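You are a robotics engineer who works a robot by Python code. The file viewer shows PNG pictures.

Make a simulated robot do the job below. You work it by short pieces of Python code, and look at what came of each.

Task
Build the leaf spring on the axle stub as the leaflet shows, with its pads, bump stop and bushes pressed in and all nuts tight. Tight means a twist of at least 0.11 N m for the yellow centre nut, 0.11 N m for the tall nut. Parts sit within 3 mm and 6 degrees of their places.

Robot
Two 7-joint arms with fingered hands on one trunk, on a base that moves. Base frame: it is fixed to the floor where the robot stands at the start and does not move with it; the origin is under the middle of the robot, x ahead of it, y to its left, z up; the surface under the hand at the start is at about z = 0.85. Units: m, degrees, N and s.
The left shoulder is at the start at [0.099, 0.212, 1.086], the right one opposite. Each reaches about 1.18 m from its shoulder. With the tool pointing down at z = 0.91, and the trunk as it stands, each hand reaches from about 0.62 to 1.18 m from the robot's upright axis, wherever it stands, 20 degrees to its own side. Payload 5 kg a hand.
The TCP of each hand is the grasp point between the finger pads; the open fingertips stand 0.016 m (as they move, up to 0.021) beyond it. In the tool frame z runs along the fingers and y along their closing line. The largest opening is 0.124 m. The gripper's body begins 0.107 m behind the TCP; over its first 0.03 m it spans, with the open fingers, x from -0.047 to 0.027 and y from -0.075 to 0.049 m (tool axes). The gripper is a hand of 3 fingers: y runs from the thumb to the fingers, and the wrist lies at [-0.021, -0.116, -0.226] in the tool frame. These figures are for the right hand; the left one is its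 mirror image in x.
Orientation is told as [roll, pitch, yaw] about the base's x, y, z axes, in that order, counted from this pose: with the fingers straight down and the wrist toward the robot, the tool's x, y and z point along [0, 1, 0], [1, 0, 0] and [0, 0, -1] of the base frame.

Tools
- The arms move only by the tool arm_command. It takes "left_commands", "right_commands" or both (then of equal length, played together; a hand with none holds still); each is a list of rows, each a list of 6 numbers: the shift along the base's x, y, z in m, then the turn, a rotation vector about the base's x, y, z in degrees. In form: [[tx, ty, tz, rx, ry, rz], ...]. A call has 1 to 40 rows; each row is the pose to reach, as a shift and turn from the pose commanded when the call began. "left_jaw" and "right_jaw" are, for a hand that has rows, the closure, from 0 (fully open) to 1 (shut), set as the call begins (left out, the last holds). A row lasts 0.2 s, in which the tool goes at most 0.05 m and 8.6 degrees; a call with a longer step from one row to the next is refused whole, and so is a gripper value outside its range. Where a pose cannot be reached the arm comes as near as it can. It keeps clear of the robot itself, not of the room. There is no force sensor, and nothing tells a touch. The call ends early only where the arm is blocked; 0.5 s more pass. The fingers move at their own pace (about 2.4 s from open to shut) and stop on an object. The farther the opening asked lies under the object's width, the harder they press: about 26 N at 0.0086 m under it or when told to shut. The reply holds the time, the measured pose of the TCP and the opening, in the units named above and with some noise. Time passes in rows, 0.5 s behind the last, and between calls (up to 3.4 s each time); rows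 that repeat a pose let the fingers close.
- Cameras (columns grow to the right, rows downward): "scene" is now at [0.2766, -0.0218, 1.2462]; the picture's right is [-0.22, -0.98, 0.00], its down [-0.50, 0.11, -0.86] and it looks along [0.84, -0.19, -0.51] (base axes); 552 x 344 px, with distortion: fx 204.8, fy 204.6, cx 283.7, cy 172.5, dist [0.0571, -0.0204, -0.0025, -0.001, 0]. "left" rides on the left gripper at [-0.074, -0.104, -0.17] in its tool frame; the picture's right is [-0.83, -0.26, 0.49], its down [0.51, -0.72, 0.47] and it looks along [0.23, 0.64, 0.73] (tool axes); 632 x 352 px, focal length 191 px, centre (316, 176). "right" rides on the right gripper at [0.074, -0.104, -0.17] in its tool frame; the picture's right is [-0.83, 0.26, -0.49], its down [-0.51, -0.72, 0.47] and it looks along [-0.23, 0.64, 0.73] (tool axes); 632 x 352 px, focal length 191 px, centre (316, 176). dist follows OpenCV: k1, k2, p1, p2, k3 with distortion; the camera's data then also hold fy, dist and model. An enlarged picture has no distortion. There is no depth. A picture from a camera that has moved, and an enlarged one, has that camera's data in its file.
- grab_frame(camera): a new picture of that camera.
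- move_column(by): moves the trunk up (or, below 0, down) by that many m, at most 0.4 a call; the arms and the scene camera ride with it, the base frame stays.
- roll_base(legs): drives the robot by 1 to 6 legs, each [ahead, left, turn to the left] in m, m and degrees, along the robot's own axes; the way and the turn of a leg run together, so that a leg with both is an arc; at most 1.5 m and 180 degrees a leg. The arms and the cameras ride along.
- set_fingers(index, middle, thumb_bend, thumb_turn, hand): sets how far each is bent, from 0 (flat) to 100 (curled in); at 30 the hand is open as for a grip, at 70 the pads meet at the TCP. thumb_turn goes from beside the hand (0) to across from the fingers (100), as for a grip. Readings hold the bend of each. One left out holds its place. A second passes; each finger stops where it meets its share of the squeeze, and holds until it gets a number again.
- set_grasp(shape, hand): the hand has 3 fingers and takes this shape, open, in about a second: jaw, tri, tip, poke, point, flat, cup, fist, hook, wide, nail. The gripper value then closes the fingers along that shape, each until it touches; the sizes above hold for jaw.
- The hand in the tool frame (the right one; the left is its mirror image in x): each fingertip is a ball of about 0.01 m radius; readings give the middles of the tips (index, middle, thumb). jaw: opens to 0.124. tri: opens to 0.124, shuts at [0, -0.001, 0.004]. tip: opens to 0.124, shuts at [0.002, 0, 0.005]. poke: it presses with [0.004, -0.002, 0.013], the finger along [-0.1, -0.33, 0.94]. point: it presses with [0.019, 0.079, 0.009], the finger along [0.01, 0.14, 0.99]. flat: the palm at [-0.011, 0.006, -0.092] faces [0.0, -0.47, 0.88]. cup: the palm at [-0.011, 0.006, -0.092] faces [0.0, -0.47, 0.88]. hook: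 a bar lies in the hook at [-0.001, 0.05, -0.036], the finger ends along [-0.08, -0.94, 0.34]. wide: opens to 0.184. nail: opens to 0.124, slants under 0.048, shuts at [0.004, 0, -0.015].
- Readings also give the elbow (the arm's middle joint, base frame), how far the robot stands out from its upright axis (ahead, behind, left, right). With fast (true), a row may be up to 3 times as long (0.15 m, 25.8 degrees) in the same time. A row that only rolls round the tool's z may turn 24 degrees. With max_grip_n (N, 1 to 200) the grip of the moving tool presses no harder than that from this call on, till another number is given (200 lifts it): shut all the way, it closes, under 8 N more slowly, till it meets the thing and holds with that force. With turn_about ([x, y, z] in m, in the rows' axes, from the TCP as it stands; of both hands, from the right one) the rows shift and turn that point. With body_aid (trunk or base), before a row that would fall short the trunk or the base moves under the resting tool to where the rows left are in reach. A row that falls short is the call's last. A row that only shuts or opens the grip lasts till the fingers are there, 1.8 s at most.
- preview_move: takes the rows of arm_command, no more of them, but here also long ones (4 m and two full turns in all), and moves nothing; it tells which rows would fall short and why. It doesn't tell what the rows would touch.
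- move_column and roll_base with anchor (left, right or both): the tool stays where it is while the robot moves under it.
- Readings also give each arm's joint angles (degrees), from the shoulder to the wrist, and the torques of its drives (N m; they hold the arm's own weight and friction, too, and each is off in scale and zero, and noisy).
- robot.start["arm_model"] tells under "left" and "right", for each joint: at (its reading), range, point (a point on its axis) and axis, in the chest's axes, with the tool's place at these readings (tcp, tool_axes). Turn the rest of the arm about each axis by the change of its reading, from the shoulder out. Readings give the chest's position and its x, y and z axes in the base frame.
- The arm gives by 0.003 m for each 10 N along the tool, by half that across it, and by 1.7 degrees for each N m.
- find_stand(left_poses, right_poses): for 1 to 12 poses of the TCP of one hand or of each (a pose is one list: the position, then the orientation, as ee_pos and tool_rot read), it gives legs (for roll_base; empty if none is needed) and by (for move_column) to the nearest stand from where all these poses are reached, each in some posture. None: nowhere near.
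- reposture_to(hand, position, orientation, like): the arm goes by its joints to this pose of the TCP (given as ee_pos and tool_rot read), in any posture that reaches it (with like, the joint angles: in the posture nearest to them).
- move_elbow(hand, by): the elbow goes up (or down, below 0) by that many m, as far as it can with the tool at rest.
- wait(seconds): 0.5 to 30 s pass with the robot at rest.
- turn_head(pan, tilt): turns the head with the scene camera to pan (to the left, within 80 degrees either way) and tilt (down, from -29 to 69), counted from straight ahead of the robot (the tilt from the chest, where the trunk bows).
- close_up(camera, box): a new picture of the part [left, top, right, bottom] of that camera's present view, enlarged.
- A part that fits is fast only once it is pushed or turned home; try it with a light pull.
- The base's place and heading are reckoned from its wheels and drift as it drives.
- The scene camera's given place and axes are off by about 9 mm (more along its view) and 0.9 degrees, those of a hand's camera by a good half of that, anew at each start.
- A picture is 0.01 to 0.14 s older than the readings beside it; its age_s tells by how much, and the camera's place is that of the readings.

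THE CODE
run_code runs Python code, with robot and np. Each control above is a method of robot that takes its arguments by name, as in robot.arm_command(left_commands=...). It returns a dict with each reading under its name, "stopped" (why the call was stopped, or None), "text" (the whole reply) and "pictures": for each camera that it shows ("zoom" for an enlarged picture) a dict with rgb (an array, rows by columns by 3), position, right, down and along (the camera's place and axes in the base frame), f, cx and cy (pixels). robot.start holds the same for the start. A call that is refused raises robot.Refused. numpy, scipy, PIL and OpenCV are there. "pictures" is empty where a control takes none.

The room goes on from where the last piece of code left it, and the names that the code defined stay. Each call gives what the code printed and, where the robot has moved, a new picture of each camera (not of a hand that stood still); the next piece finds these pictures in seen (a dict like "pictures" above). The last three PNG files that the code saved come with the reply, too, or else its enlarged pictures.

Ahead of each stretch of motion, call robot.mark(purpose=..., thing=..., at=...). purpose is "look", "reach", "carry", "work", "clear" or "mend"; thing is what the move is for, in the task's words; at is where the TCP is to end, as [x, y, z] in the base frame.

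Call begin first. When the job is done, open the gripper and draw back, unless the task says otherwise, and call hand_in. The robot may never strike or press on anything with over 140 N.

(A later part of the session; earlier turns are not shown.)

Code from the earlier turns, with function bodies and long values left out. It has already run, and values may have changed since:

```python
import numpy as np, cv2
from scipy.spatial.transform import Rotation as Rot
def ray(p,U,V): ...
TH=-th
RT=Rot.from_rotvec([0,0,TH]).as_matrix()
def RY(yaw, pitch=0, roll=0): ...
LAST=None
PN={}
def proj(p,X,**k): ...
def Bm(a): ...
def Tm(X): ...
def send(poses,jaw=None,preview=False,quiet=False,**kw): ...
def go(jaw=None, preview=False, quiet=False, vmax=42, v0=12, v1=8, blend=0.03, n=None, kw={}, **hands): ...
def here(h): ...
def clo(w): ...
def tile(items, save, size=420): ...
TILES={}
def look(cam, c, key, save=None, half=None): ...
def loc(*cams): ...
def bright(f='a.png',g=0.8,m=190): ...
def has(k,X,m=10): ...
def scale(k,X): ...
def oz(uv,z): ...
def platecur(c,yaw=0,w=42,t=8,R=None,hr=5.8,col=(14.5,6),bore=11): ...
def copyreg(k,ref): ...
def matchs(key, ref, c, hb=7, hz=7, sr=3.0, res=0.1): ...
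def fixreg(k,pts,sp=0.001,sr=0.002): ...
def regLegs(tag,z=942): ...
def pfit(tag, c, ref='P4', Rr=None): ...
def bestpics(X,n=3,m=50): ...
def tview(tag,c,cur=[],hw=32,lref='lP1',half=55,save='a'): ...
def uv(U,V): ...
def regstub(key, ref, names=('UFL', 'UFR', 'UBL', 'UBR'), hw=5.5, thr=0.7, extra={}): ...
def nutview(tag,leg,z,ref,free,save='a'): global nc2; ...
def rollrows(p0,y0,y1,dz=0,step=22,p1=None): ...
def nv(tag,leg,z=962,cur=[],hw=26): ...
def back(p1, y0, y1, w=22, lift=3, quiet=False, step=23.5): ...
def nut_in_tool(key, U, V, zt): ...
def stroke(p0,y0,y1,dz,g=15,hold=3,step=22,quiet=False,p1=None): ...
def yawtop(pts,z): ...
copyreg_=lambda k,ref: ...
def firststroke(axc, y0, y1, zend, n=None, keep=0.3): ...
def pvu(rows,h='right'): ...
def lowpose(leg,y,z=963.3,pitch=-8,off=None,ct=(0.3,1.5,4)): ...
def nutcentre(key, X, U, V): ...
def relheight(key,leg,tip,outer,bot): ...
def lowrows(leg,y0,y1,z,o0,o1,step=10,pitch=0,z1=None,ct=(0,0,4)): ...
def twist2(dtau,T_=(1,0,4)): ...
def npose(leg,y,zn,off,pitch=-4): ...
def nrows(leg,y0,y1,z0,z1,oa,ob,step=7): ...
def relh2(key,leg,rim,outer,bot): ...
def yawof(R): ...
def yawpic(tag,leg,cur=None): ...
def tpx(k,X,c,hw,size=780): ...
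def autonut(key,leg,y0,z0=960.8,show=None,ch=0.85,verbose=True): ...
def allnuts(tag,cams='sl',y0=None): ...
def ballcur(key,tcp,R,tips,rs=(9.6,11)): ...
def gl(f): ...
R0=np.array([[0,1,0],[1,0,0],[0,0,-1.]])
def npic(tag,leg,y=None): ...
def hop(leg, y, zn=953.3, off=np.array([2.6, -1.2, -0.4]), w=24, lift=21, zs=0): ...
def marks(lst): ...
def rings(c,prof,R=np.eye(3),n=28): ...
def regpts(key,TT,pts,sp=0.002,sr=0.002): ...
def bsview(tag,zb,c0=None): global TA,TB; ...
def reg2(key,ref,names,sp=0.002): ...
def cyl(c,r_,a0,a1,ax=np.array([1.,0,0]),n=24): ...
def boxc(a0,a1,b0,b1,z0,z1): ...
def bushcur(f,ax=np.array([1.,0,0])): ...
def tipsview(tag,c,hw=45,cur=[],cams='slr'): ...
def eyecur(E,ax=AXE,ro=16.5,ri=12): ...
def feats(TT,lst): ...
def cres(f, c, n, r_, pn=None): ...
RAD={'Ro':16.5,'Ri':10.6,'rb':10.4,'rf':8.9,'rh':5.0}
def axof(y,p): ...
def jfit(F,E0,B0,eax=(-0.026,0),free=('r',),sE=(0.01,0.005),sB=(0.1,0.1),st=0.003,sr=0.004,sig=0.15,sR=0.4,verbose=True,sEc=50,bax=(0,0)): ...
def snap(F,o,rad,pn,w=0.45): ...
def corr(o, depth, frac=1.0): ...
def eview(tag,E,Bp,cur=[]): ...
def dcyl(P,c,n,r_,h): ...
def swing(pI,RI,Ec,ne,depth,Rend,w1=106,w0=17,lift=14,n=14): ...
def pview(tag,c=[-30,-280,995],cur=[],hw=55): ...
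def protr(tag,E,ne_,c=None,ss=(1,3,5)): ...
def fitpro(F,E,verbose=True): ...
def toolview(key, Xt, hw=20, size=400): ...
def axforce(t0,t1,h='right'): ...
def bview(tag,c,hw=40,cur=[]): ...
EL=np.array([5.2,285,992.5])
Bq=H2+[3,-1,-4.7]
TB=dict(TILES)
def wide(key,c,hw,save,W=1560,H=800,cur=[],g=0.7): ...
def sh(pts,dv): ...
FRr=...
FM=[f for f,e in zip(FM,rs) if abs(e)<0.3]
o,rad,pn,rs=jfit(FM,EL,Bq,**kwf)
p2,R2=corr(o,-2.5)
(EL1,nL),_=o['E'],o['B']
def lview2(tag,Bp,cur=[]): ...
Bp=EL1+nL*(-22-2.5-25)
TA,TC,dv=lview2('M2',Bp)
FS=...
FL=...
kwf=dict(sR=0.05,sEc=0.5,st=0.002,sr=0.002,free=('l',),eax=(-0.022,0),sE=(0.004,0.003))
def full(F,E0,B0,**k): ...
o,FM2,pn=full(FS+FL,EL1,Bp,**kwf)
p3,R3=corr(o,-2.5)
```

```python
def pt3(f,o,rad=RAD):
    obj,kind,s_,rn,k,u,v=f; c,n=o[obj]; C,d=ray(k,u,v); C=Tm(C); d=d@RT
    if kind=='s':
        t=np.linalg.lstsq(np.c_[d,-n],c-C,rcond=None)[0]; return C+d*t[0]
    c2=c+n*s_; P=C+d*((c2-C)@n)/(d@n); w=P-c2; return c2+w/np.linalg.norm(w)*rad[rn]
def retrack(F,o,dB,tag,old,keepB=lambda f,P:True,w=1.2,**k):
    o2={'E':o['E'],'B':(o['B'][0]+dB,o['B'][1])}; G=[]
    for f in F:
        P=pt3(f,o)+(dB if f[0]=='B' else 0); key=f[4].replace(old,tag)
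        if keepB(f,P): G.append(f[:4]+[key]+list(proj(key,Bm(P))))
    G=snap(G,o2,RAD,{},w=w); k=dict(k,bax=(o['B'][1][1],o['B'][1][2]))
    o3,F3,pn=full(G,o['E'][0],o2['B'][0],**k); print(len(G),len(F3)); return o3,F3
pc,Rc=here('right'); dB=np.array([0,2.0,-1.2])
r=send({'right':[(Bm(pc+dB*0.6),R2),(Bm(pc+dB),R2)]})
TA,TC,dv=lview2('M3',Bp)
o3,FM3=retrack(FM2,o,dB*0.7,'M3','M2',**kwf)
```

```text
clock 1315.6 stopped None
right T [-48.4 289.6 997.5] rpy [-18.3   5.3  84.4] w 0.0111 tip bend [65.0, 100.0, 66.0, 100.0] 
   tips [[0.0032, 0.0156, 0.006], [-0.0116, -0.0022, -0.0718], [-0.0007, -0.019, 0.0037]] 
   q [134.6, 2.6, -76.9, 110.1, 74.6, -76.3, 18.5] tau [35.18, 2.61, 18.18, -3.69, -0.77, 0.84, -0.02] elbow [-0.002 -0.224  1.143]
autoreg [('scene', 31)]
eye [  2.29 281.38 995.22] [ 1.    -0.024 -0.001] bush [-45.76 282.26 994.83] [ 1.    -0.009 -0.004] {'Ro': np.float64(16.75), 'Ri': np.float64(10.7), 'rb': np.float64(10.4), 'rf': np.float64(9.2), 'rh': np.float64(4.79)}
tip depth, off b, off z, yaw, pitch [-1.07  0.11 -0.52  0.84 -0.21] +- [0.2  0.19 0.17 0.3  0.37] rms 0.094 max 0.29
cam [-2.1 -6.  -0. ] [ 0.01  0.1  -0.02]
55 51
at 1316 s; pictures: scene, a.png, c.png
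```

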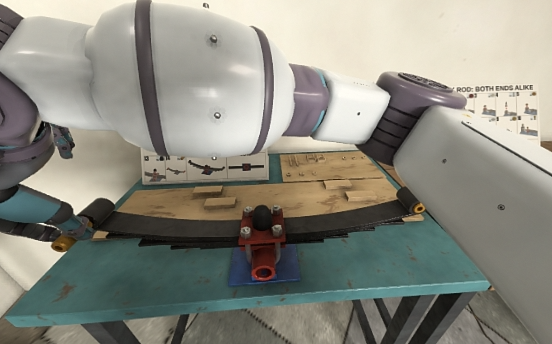

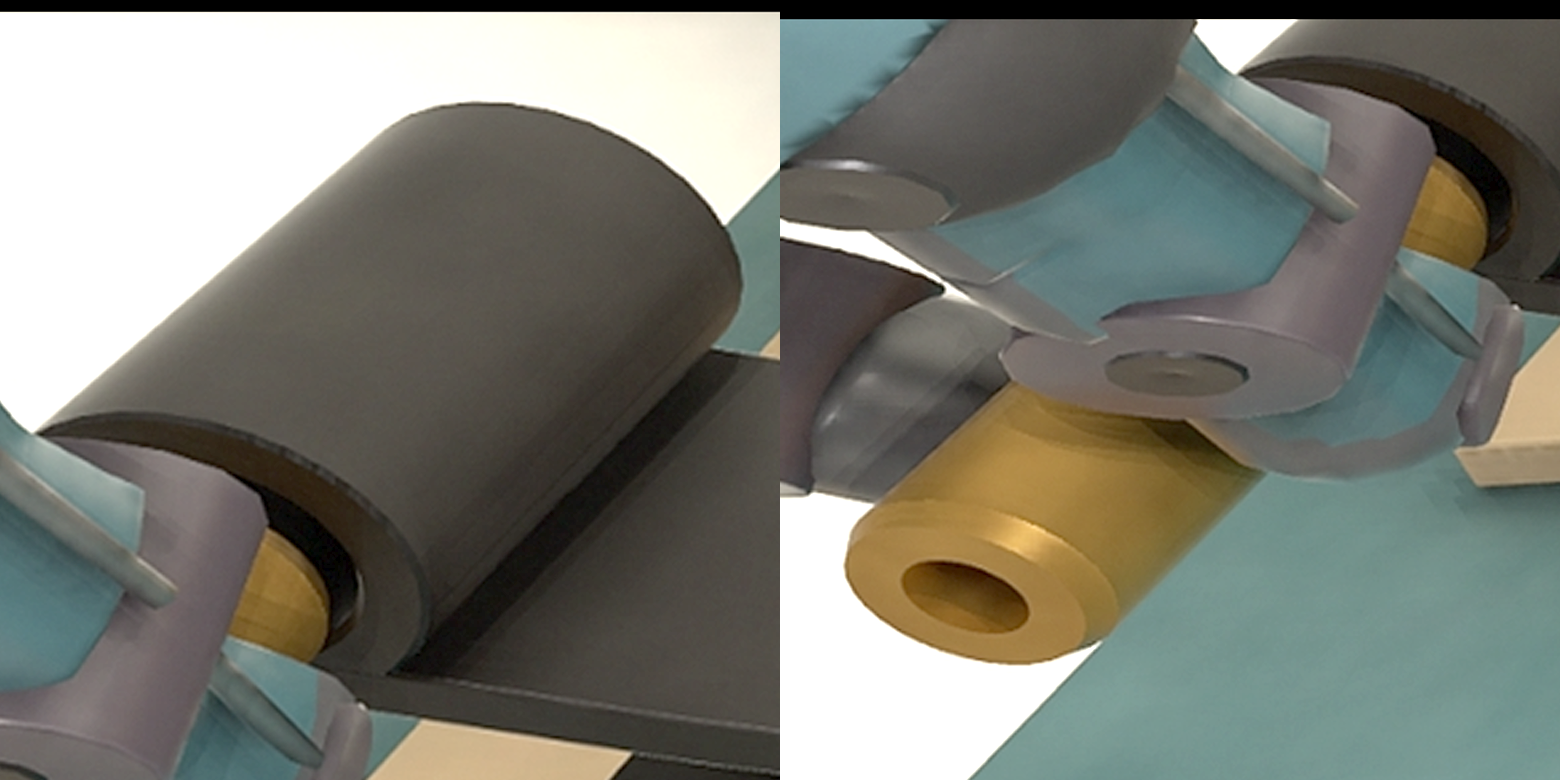

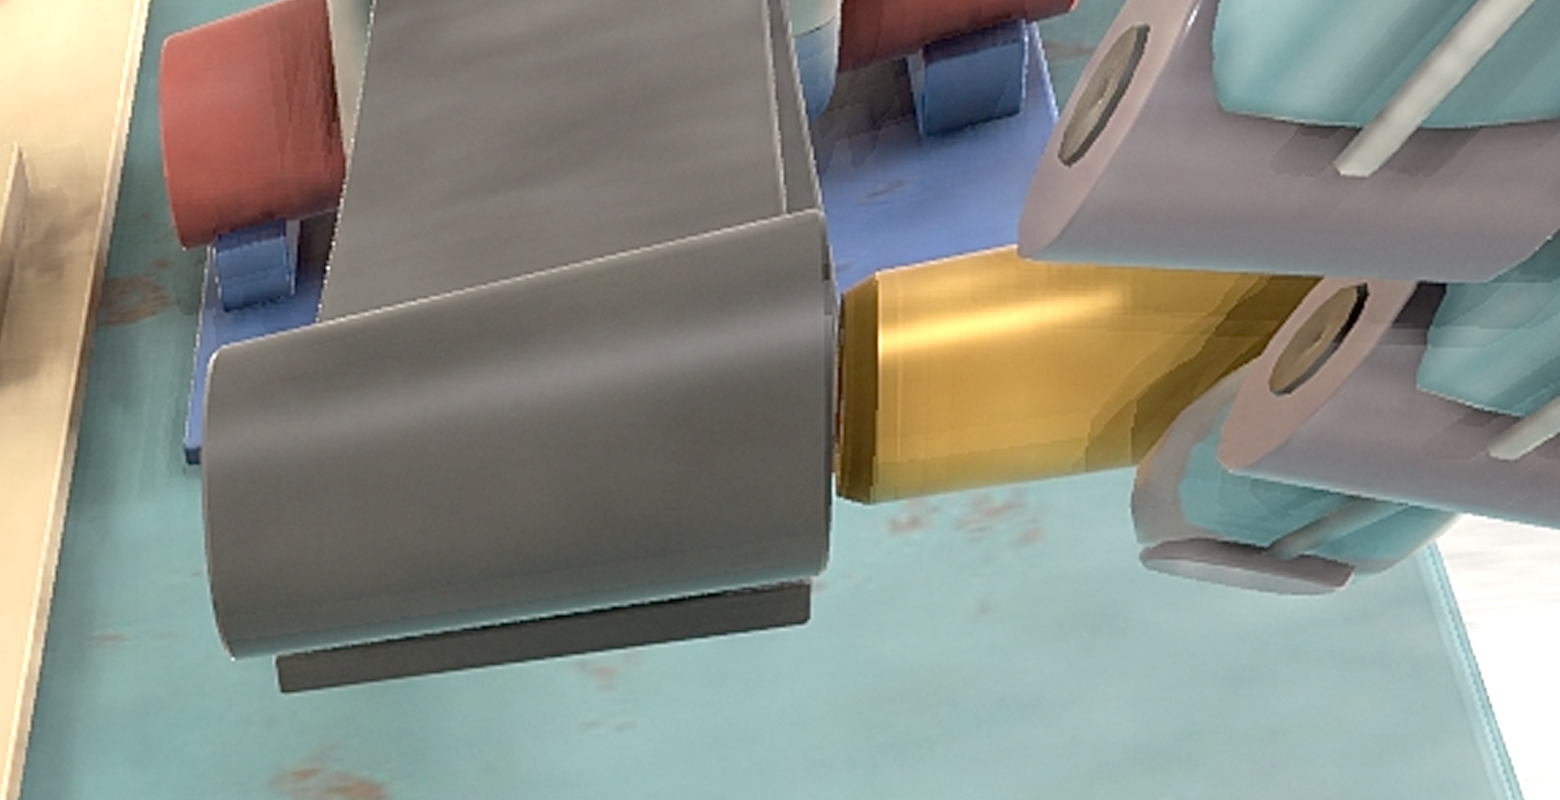

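```python
robot.mark(purpose='work',thing='press the second orange bush into the left eye',at=list(Bm(here('right')[0]+16*nL)))
pI0=here('right')[0]+[0,0,0.4]; tau0=np.array(LAST['right_joint torques']); ks=[]; s0=0
for i,s_ in enumerate((3,7,11,15)):
    r=send({'right':[(Bm(pI0+nL*x),R2) for x in np.linspace(s0,s_,4)[1:]]},quiet=True); s0=s_; F_=axforce(tau0,r['right_joint torques'])
    look('left',EL1+[-28,0,0],'lN%d'%i,half=34); copyreg('lN%d'%i,'lM1'); ks.append('lN%d'%i); print(s_,round(F_,1),r['right_joint torques'],Tm(r['right_ee_pos']).round(1))
    if F_>3: break
tile([(k,EL1+[-32,0,0],22,[]) for k in ks],'a',size=390); bright('a.png',0.7)
```

```text
3 -0.3 [33.5, 1.54, 17.01, -3.79, -0.72, 0.8, 0.07] [-45.6 288.5 998.1]
7 -0.3 [34.99, 1.91, 17.65, -3.93, -0.64, 0.73, 0.11] [-42.  289.3 999.2]
11 -0.1 [34.88, 2.76, 17.74, -4.11, -0.71, 0.81, 0.14] [-37.1 289.2 998.1]
15 0.4 [35.14, 2.45, 17.65, -4.01, -0.84, 0.7, 0.0] [-31.9 288.5 997.2]
at 1319 s; pictures: scene, right, a.png
```

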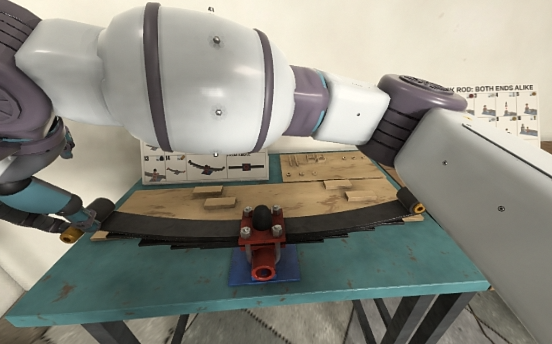

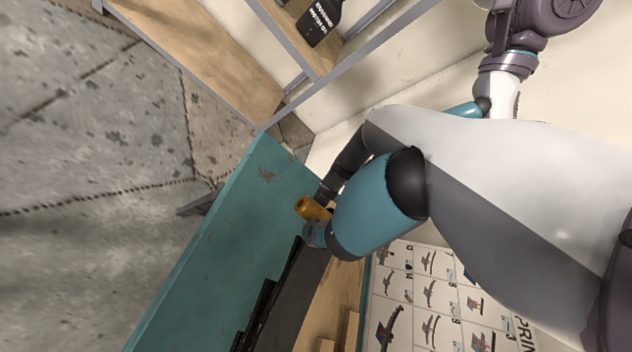

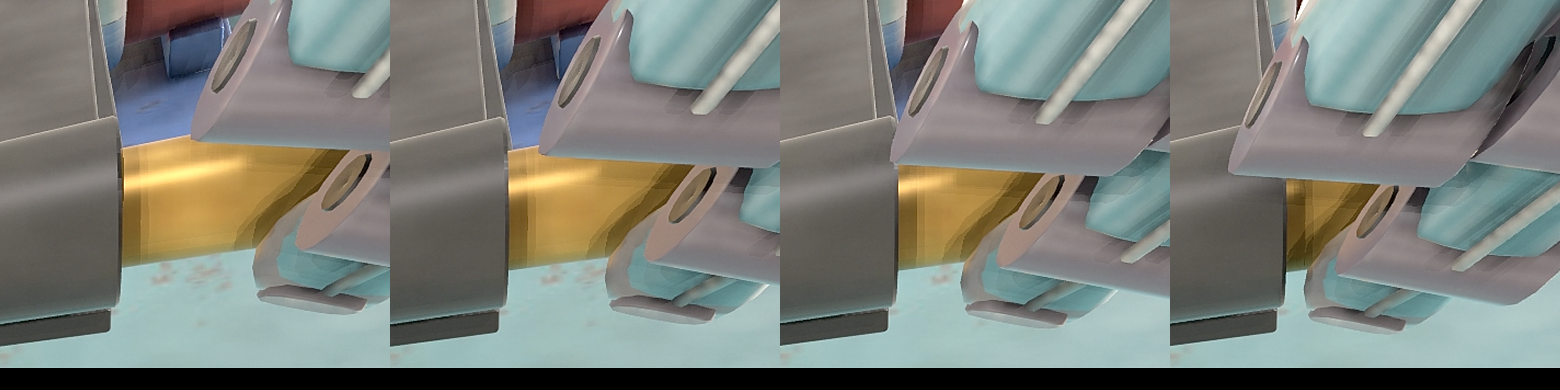

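```python
r=send({'right':[(Bm(pI0+nL*16.5),R2)]},quiet=True); print(axforce(tau0,r['right_joint torques']))
pA=pI0+nL*16.5
rows_=[(pA,R2),(pA,R2),(pA-nL*2+[0,0,-0.3],R2),(pA-nL*8+[0,0,-1],R2),(pA-nL*14+[0,0,-1.6],R2),(pA-nL*17+[0,0,-2],R2)]
r=send({'right':[(Bm(p),R) for p,R in rows_]},jaw={'right':clo(28)})
Bp2=EL1+nL*(-22+15.5-25)
TA,TC,dv=lview2('M4',Bp2,cur=bushcur(Bp2-25*nL,nL))
```

```text
-0.34947640640903815
clock 1322.0 stopped None
right T [-46.6 289.5 994.5] rpy [-18.3   5.2  84.4] w 0.0285 tip bend [59.0, 93.0, 60.0, 100.0] 
   tips [[0.0014, 0.0242, 0.0058], [-0.0119, -0.005, -0.0577], [-0.0004, -0.0249, 0.003]] 
   q [134.1, 2.6, -76.9, 110.1, 74.2, -76.4, 18.4] tau [33.68, 2.95, 16.79, -3.55, -0.62, 0.6, 0.0] elbow [-0.001 -0.223  1.141]
autoreg [('scene', 31)]
at 1322 s; pictures: scene, right, a.png, c.png
```

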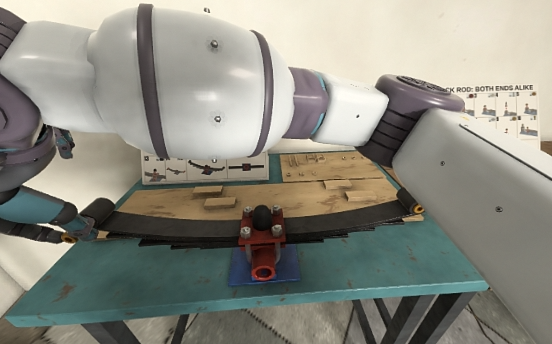

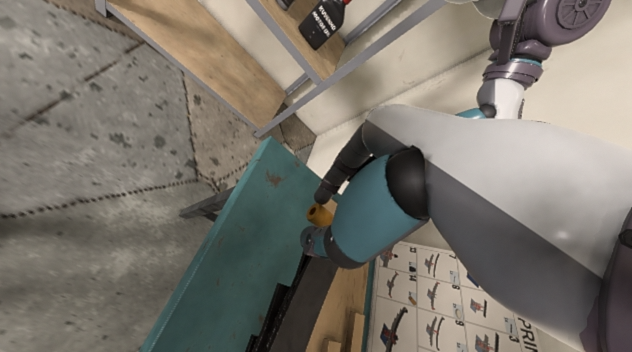

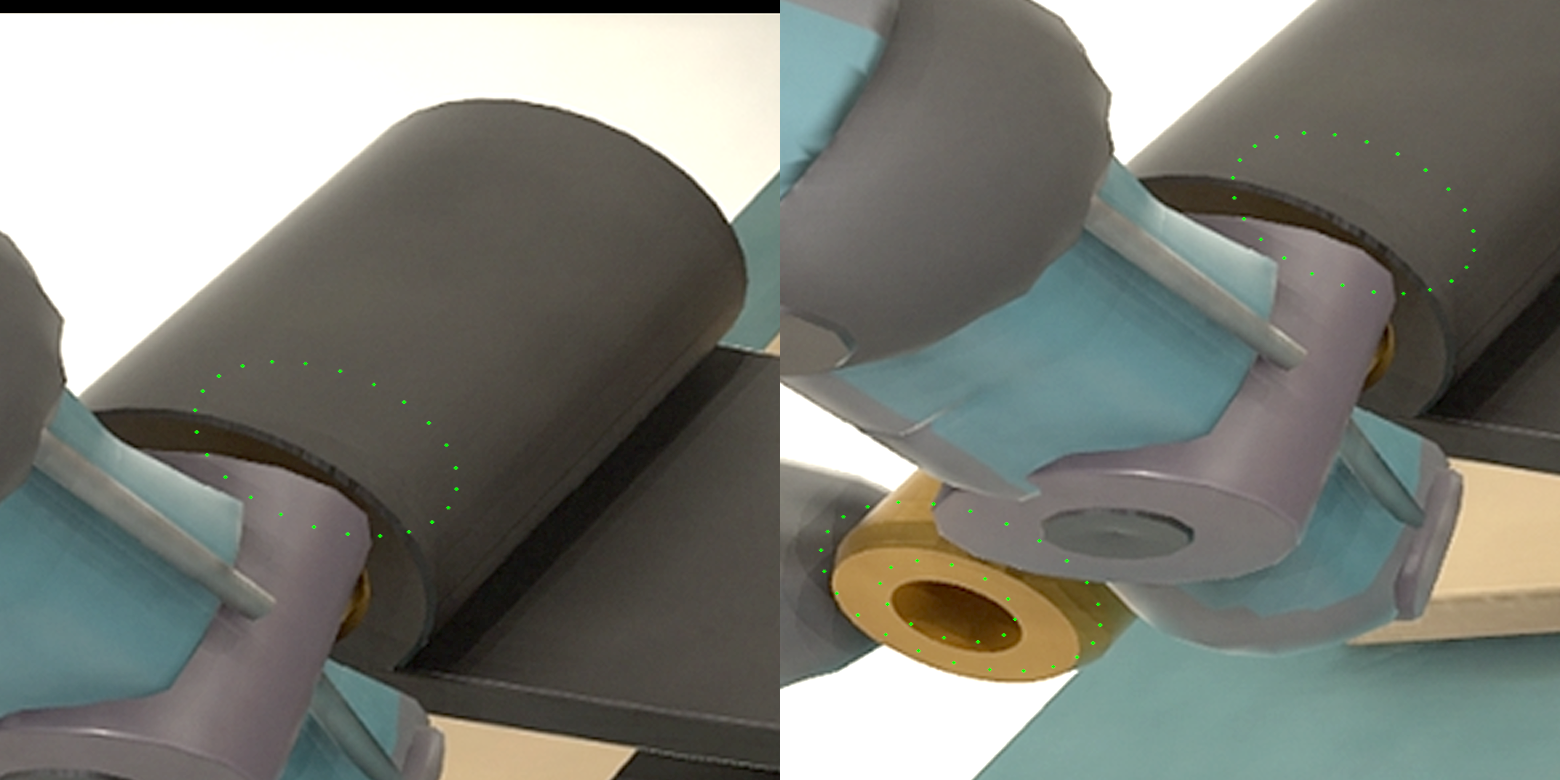

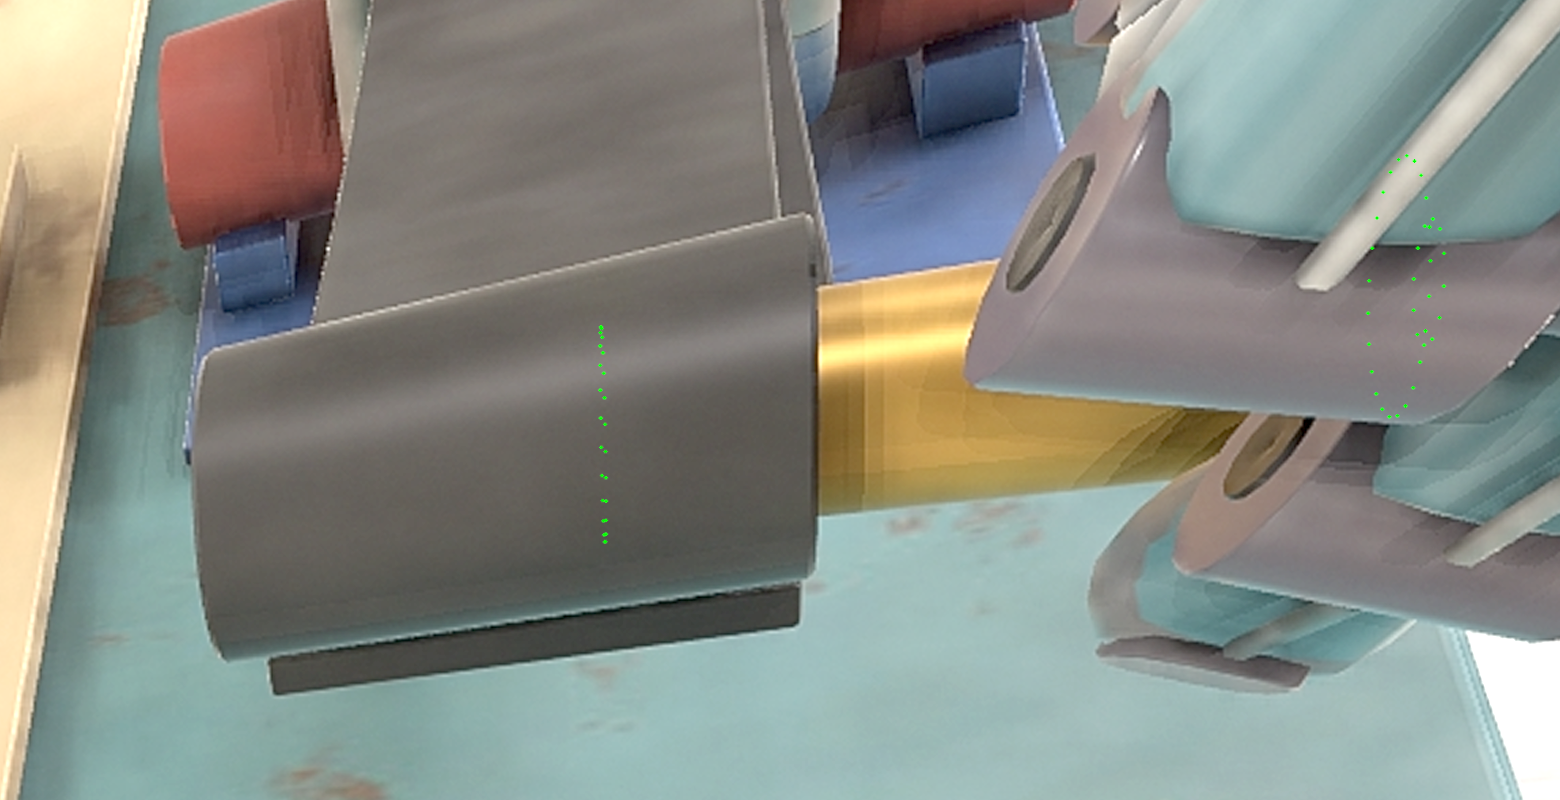

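```python
pB=here('right')[0]
r=send({'right':[(Bm(pB),R2)]},jaw={'right':1.0},max_grip_n=10)
tau0=np.array(r['right_joint torques']); pB1=pB+[0,-0.2,1.6]; ks=[]; s0=0
for i,s_ in enumerate((4,8,12,16)):
    r=send({'right':[(Bm(pB1+nL*x),R2) for x in np.linspace(s0,s_,4)[1:]]},quiet=True); s0=s_; F_=axforce(tau0,r['right_joint torques'])
    look('left',EL1+[-28,0,0],'lO%d'%i,half=34); copyreg('lO%d'%i,'lM1'); ks.append('lO%d'%i); print(s_,round(F_,1),r['right_joint torques'],Tm(r['right_ee_pos']).round(1),r['right_gripper_width'])
    if F_>3: break
tile([(k,EL1+[-32,0,0],22,[]) for k in ks],'a',size=390); bright('a.png',0.7)
```

```text
clock 1323.5 stopped None
right T [-46.6 289.2 994.4] rpy [-18.3   5.2  84.4] w 0.0128 tip bend [65.0, 97.0, 65.0, 100.0] 
   tips [[0.0017, 0.016, 0.006], [-0.0117, -0.0038, -0.0649], [0.0001, -0.0195, 0.0036]] 
   q [134.1, 2.6, -76.9, 110.1, 74.2, -76.5, 18.3] tau [34.56, 2.81, 17.04, -3.06, -0.66, 0.79, 0.12] elbow [-0.001 -0.223  1.141]
4 0.5 [34.45, 1.04, 17.38, -4.49, -0.78, 0.83, 0.1] [-42.9 289.  997.1] 0.0129
8 0.6 [33.91, 2.15, 16.97, -3.79, -0.9, 0.9, 0.15] [-39.6 288.9 997.4] 0.0129
12 -0.4 [35.07, 1.42, 16.87, -3.21, -0.59, 0.88, 0.12] [-35.2 289.6 998.2] 0.0129
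16 0.0 [33.98, 2.74, 16.78, -3.54, -0.61, 0.81, 0.07] [-31.2 288.4 997.2] 0.0121
at 1327 s; pictures: scene, right, a.png
```

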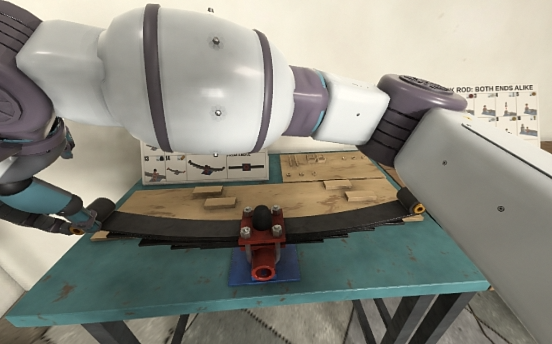

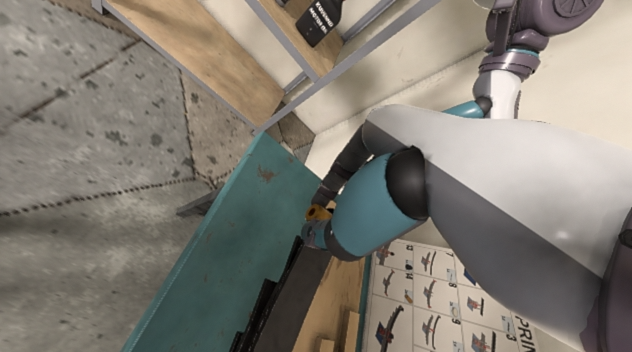

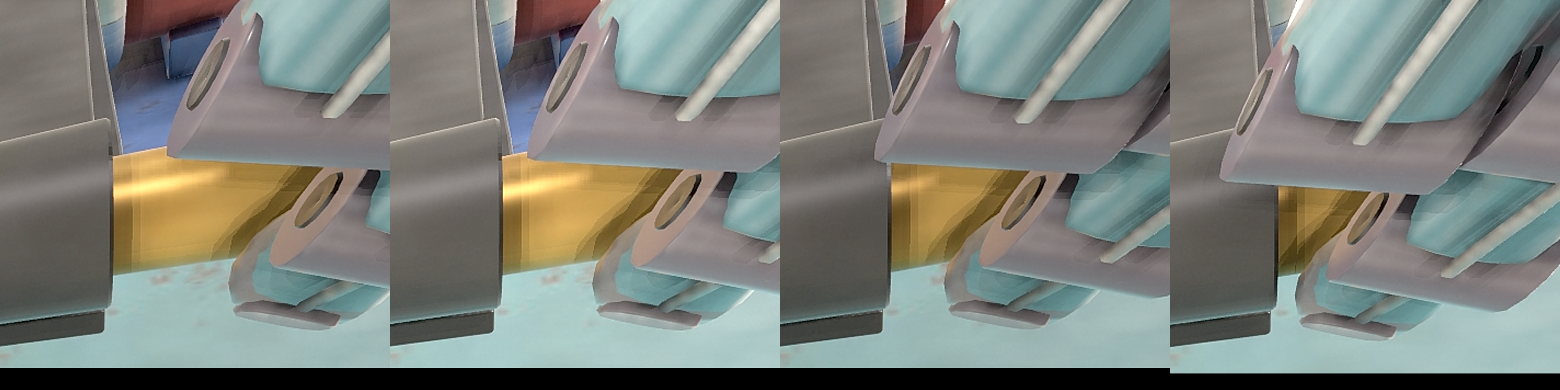

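```python
pI,RI=here('right'); print(pI)
EcL=pI0+np.array([2,-0.8,-4.7])+nL*(25+1.1+22)+nL*1.4; print('eye centre (cmd coords)',EcL)
RPL=RY(-1.4)
rowsP=swing(pI,RI,EcL,nL,30,RPL,w1=92,w0=14,n=16)
pvu([(Bm(p),R) for p,R in rowsP])
```

```text
[-32.1403 288.1184 997.1511]
eye centre (cmd coords) [  3.8517 286.7796 992.8315]
0 0.0 19 [-32.1 288.1 997.2] [  3.9  -0.2 979.5   3.9  -1.4 983.5]
1 0.0 30 [-32.1 288.1 998.6] [  5.5   4.9 980.5   6.3   4.  985.4]
2 0.0 40 [ -32.1  288.1 1004.2] [  8.7  10.2 985.6  10.7  10.6 991.4]
3 0.05 50 [ -30.8  288.1 1009.7] [ 11.6  16.3 991.2  16.8  17.3 996.8]
4 0.13 61 [ -28.7  288.  1010.5] [ 14.5  20.8 992.6  22.2  21.3 997. ]
5 0.21 71 [ -26.6  287.9 1010.9] [ 18.1  24.4 993.7  27.4  24.6 996.7]
6 0.3 82 [ -24.5  287.8 1010.9] [ 20.5  26.8 994.5  32.5  27.5 996. ]
7 0.38 92 [ -22.3  287.7 1010.5] [ 21.6  27.9 994.9  37.5  30.1 994.8]
8 0.46 92 [ -20.2  287.6 1009.7] [ 17.5  24.2 994.7  37.3  27.6 993.4]
9 0.54 92 [ -18.1  287.5 1008.6] [ 12.6  21.5 994.1  37.   24.9 991.8]
10 0.62 92 [ -16.   287.4 1007.1] [  7.8  20.1 992.9  36.7  22.1 990.1]
11 0.7 92 [ -13.8  287.3 1005.3] [  5.2  20.  991.2  36.3  19.5 988.3]
12 0.79 92 [ -11.7  287.2 1003.3] [  6.1  21.3 989.   36.1  17.3 986.4]
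13 0.87 92 [  -9.6  287.1 1001.1] [  9.6  23.8 986.4  35.8  15.8 984.6]
14 0.95 92 [ -7.4 287.1 998.7] [ 12.8  26.8 983.5  34.6  14.6 982.8]
15 1.0 92 [ -6.1 287.  996.3] [ 14.4  28.4 980.7  33.5  13.5 980.8]
16 every row is in reach
at 1327 s; pictures: scene
```

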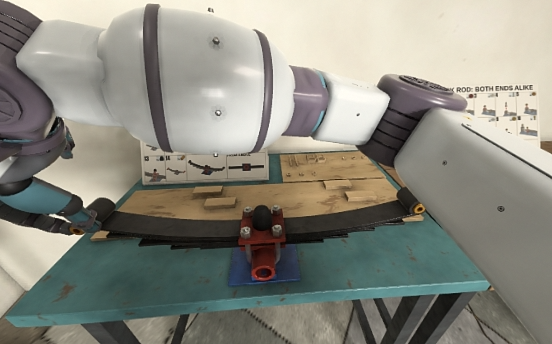

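```python
robot.mark(purpose='reach',thing='end face of the second orange bush',at=list(Bm(rowsP[-1][0])))
r=send({'right':[(Bm(p),R) for p,R in rowsP]},jaw={'right':clo(92)},max_grip_n=30)
def pviewL(tag,c=None,cur=[],hw=58):
    c=EL1+[-6,0,0] if c is None else c
    loc('scene'); look('scene',c,'s'+tag,half=40); look('right',c,'r'+tag,half=64); look('left',c,'l'+tag,half=50); copyreg('l'+tag,'lM1')
    tile([(k+tag,c,hw,cur) for k in 'sr'],'a',size=780); bright('a.png'); Ta=dict(TILES)
    Tc,dv=wide('l'+tag,c,62,'c',cur=cur); return Ta,Tc,dv
TA,TC,dv=pviewL('P1')
```

```text
clock 1332.8 stopped None
right T [ -5.6 287.9 996.5] rpy [ 0.4  0.2 -1.5] w 0.0934 tip bend [40.0, 93.0, 40.0, 99.0] 
   tips [[-0.0003, 0.0552, 0.0054], [-0.0117, -0.0038, -0.0569], [-0.0002, -0.0571, 0.0042]] 
   q [148.2, -4.2, -88.3, 102.7, 75.6, -96.4, 106.9] tau [32.58, 6.51, 16.37, -6.9, -1.24, -0.51, 0.02] elbow [-0.032 -0.164  1.243]
autoreg [('scene', 23)]
at 1333 s; pictures: scene, right, a.png, c.png
```

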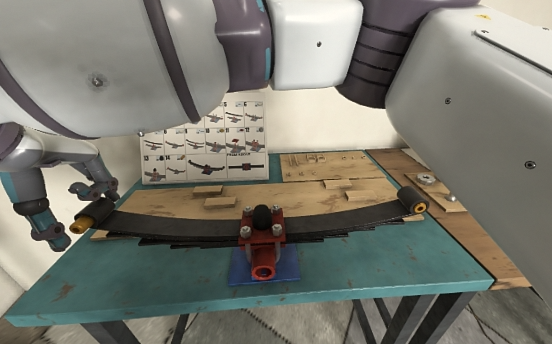

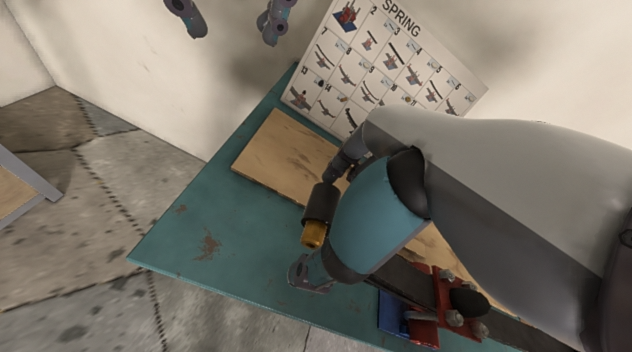

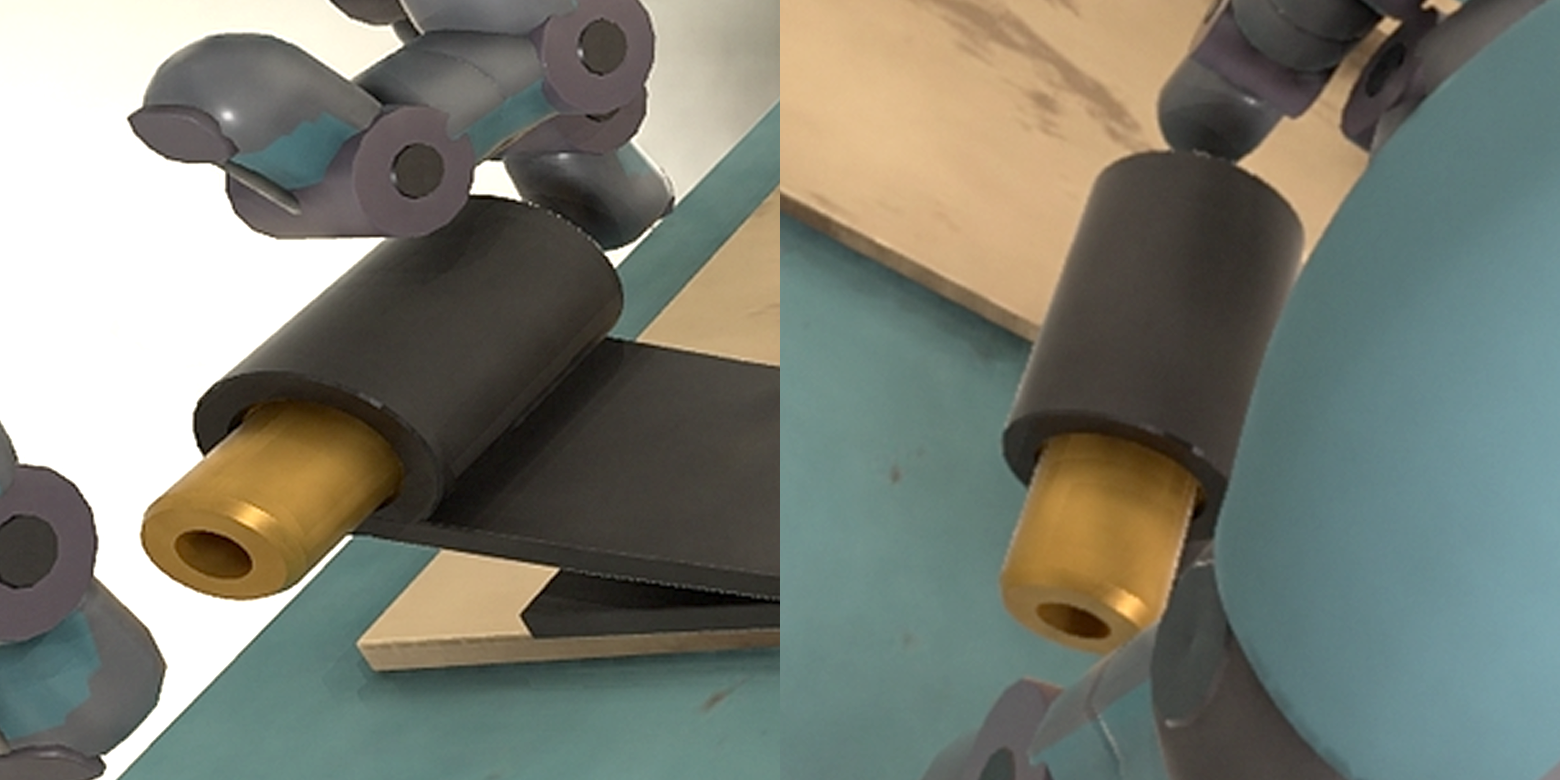

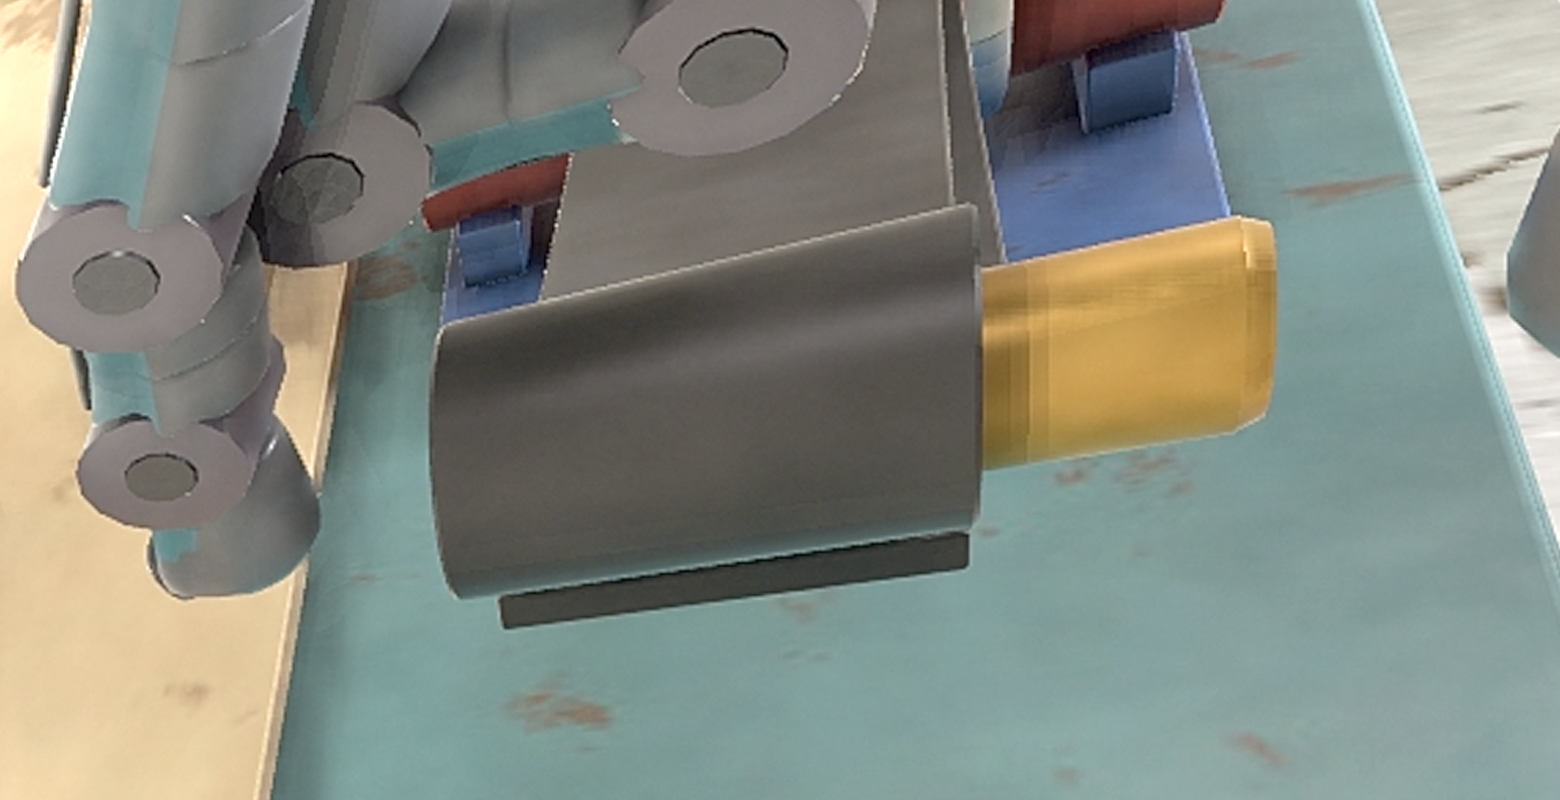

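```python
p1,_=here('right')
robot.mark(purpose='work',thing='press the second orange bush home',at=list(Bm(p1+19*nL)))
r=send({'right':[(Bm(p1+nL*x+[0,-0.4,0.3]),RPL) for x in (0.3,0.6,1)]},jaw={'right':clo(72)},quiet=True); tau0=np.array(r['right_joint torques']); print(tau0)
p1=p1+[0,-0.4,0.3]; ks=[]; s0=1
def step(s0,s_,key,n=3):
    r=send({'right':[(Bm(p1+nL*x),RPL) for x in np.linspace(s0,s_,n+1)[1:]]},quiet=True); F_=axforce(tau0,r['right_joint torques'])
    look('left',EL1+[-8,0,0],key,half=40); copyreg(key,'lM1'); print(s_,round(F_,1),r['right_joint torques'],Tm(r['right_ee_pos']).round(1)); return F_
for i,s_ in enumerate((6,10,13,16)):
    F_=step(s0,s_,'lQ%d'%i); s0=s_; ks.append('lQ%d'%i)
    if F_>2.5: break
tile([(k,EL1+[-28,0,0],22,[]) for k in ks],'a',size=390); bright('a.png',0.7)
```

```text
[33.03  7.6  15.82 -7.02 -1.07 -0.42  0.08]
6 0.6 [32.78, 8.66, 15.69, -6.49, -1.27, -0.46, 0.03] [ -0.4 288.7 996.1]
10 0.1 [32.52, 7.93, 15.89, -6.69, -1.19, -0.24, 0.09] [  3.5 288.8 997. ]
13 0.3 [33.42, 7.54, 15.84, -5.29, -1.41, -0.43, -0.12] [  7.1 288.9 997.8]
16 0.2 [32.88, 7.36, 16.14, -6.14, -1.35, -0.26, -0.01] [  9.5 286.8 998.5]
at 1339 s; pictures: scene, right, a.png
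```

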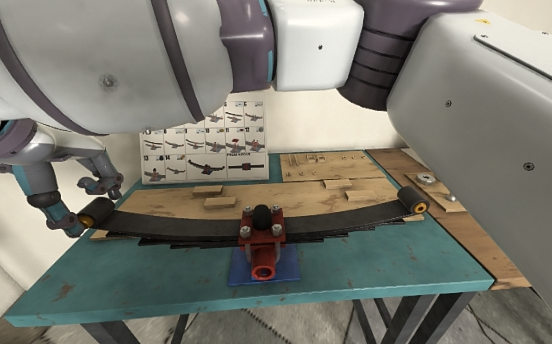

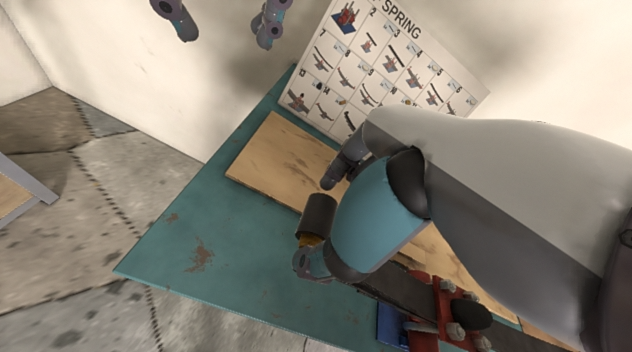

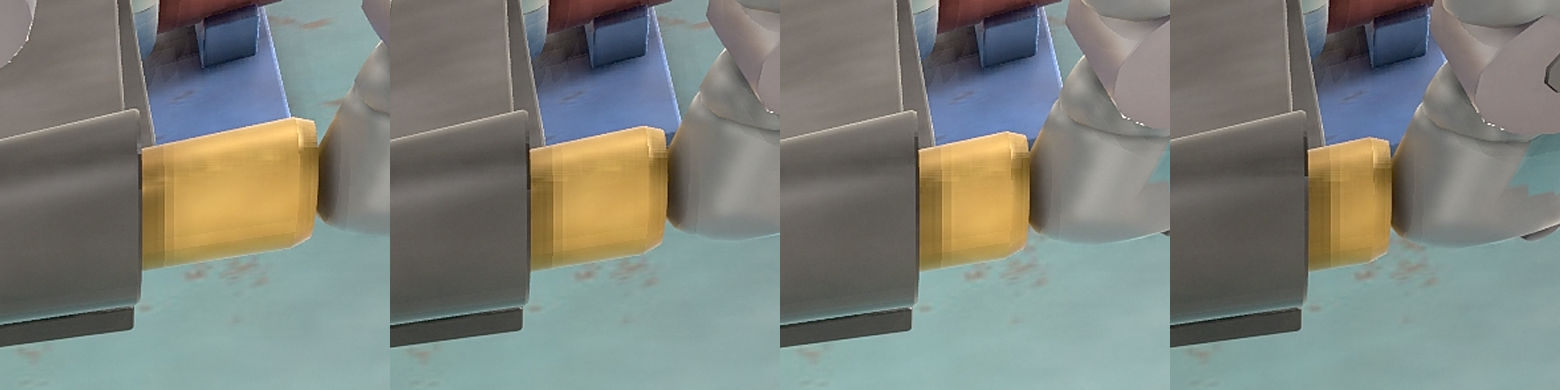

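```python
print(LAST['clock'], here('right')[0].round(1), (p1+nL*16).round(1), s0)
look('left',EL1+[-8,0,0],'lQ4',half=40); copyreg('lQ4','lM1')
TC,dv=wide('lQ4',EL1+[-5,0,0],50,'c')
```

```text
1338.5 [  9.9 286.2 996.6] [  9.9 286.2 996.6] 16
at 1339 s; pictures: c.png
```

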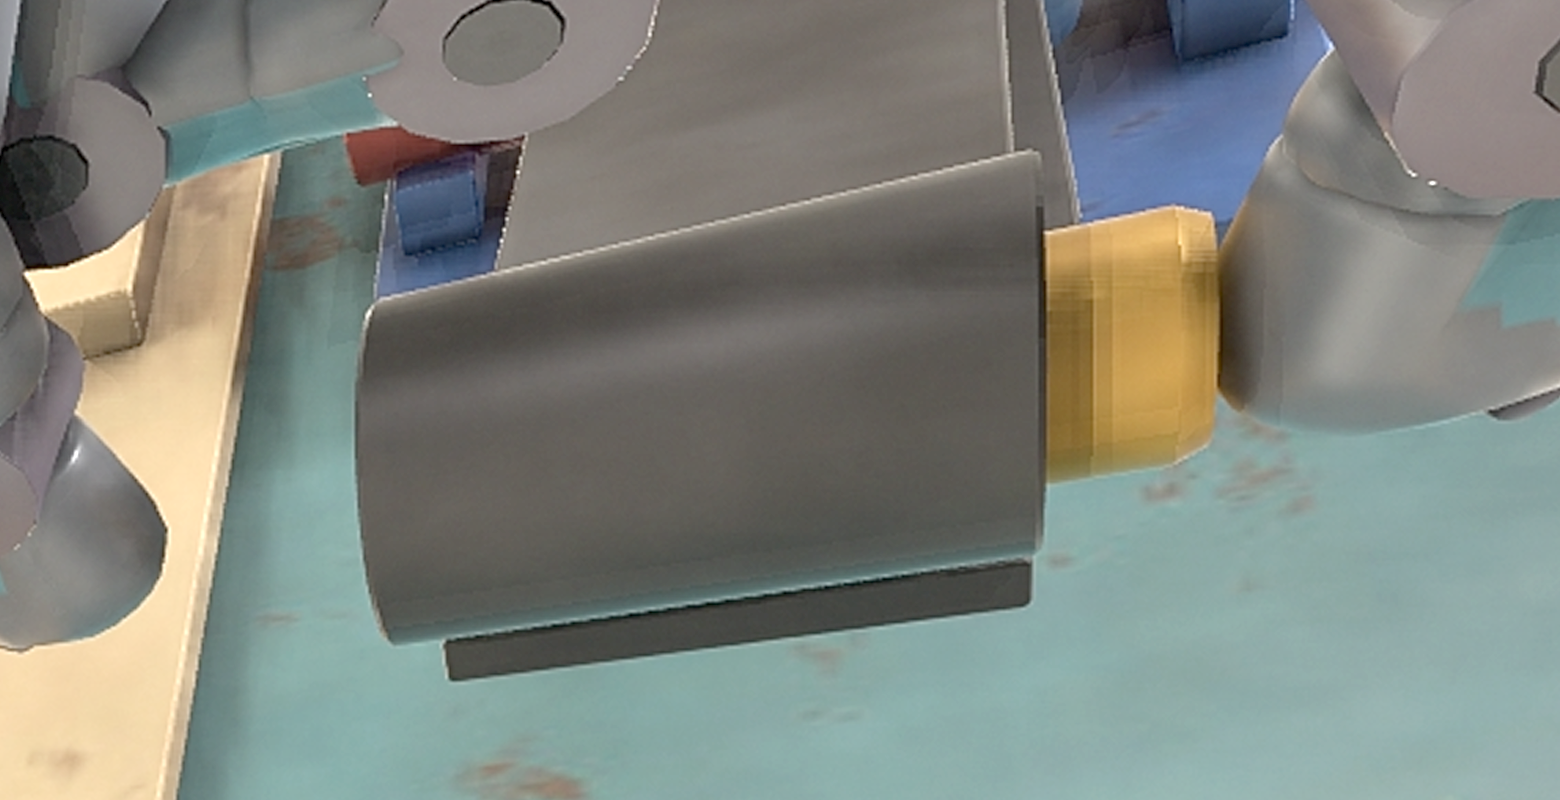

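```python
ks=['lQ4']
for i,s_ in enumerate((19,21,22.8)):
    F_=step(s0,s_,'lQ%d'%(i+5),n=2); s0=s_; ks.append('lQ%d'%(i+5))
    if F_>2.5: break
tile([(k,EL1+[-24,0,0],16,[]) for k in ks],'a',size=390); bright('a.png',0.7)
TC,dv=wide(ks[-1],EL1+[-5,0,0],50,'c')
```

```text
19 -0.0 [32.93, 7.58, 15.16, -5.32, -1.29, -0.33, 0.04] [ 12.4 285.7 997.9]
21 0.6 [34.58, 7.8, 15.59, -6.61, -1.32, -0.3, 0.15] [ 13.8 287.2 996.4]
22.8 -0.3 [33.76, 6.75, 15.87, -6.41, -1.1, -0.4, 0.04] [ 15.5 287.1 996.6]
at 1341 s; pictures: scene, right, a.png, c.png
```

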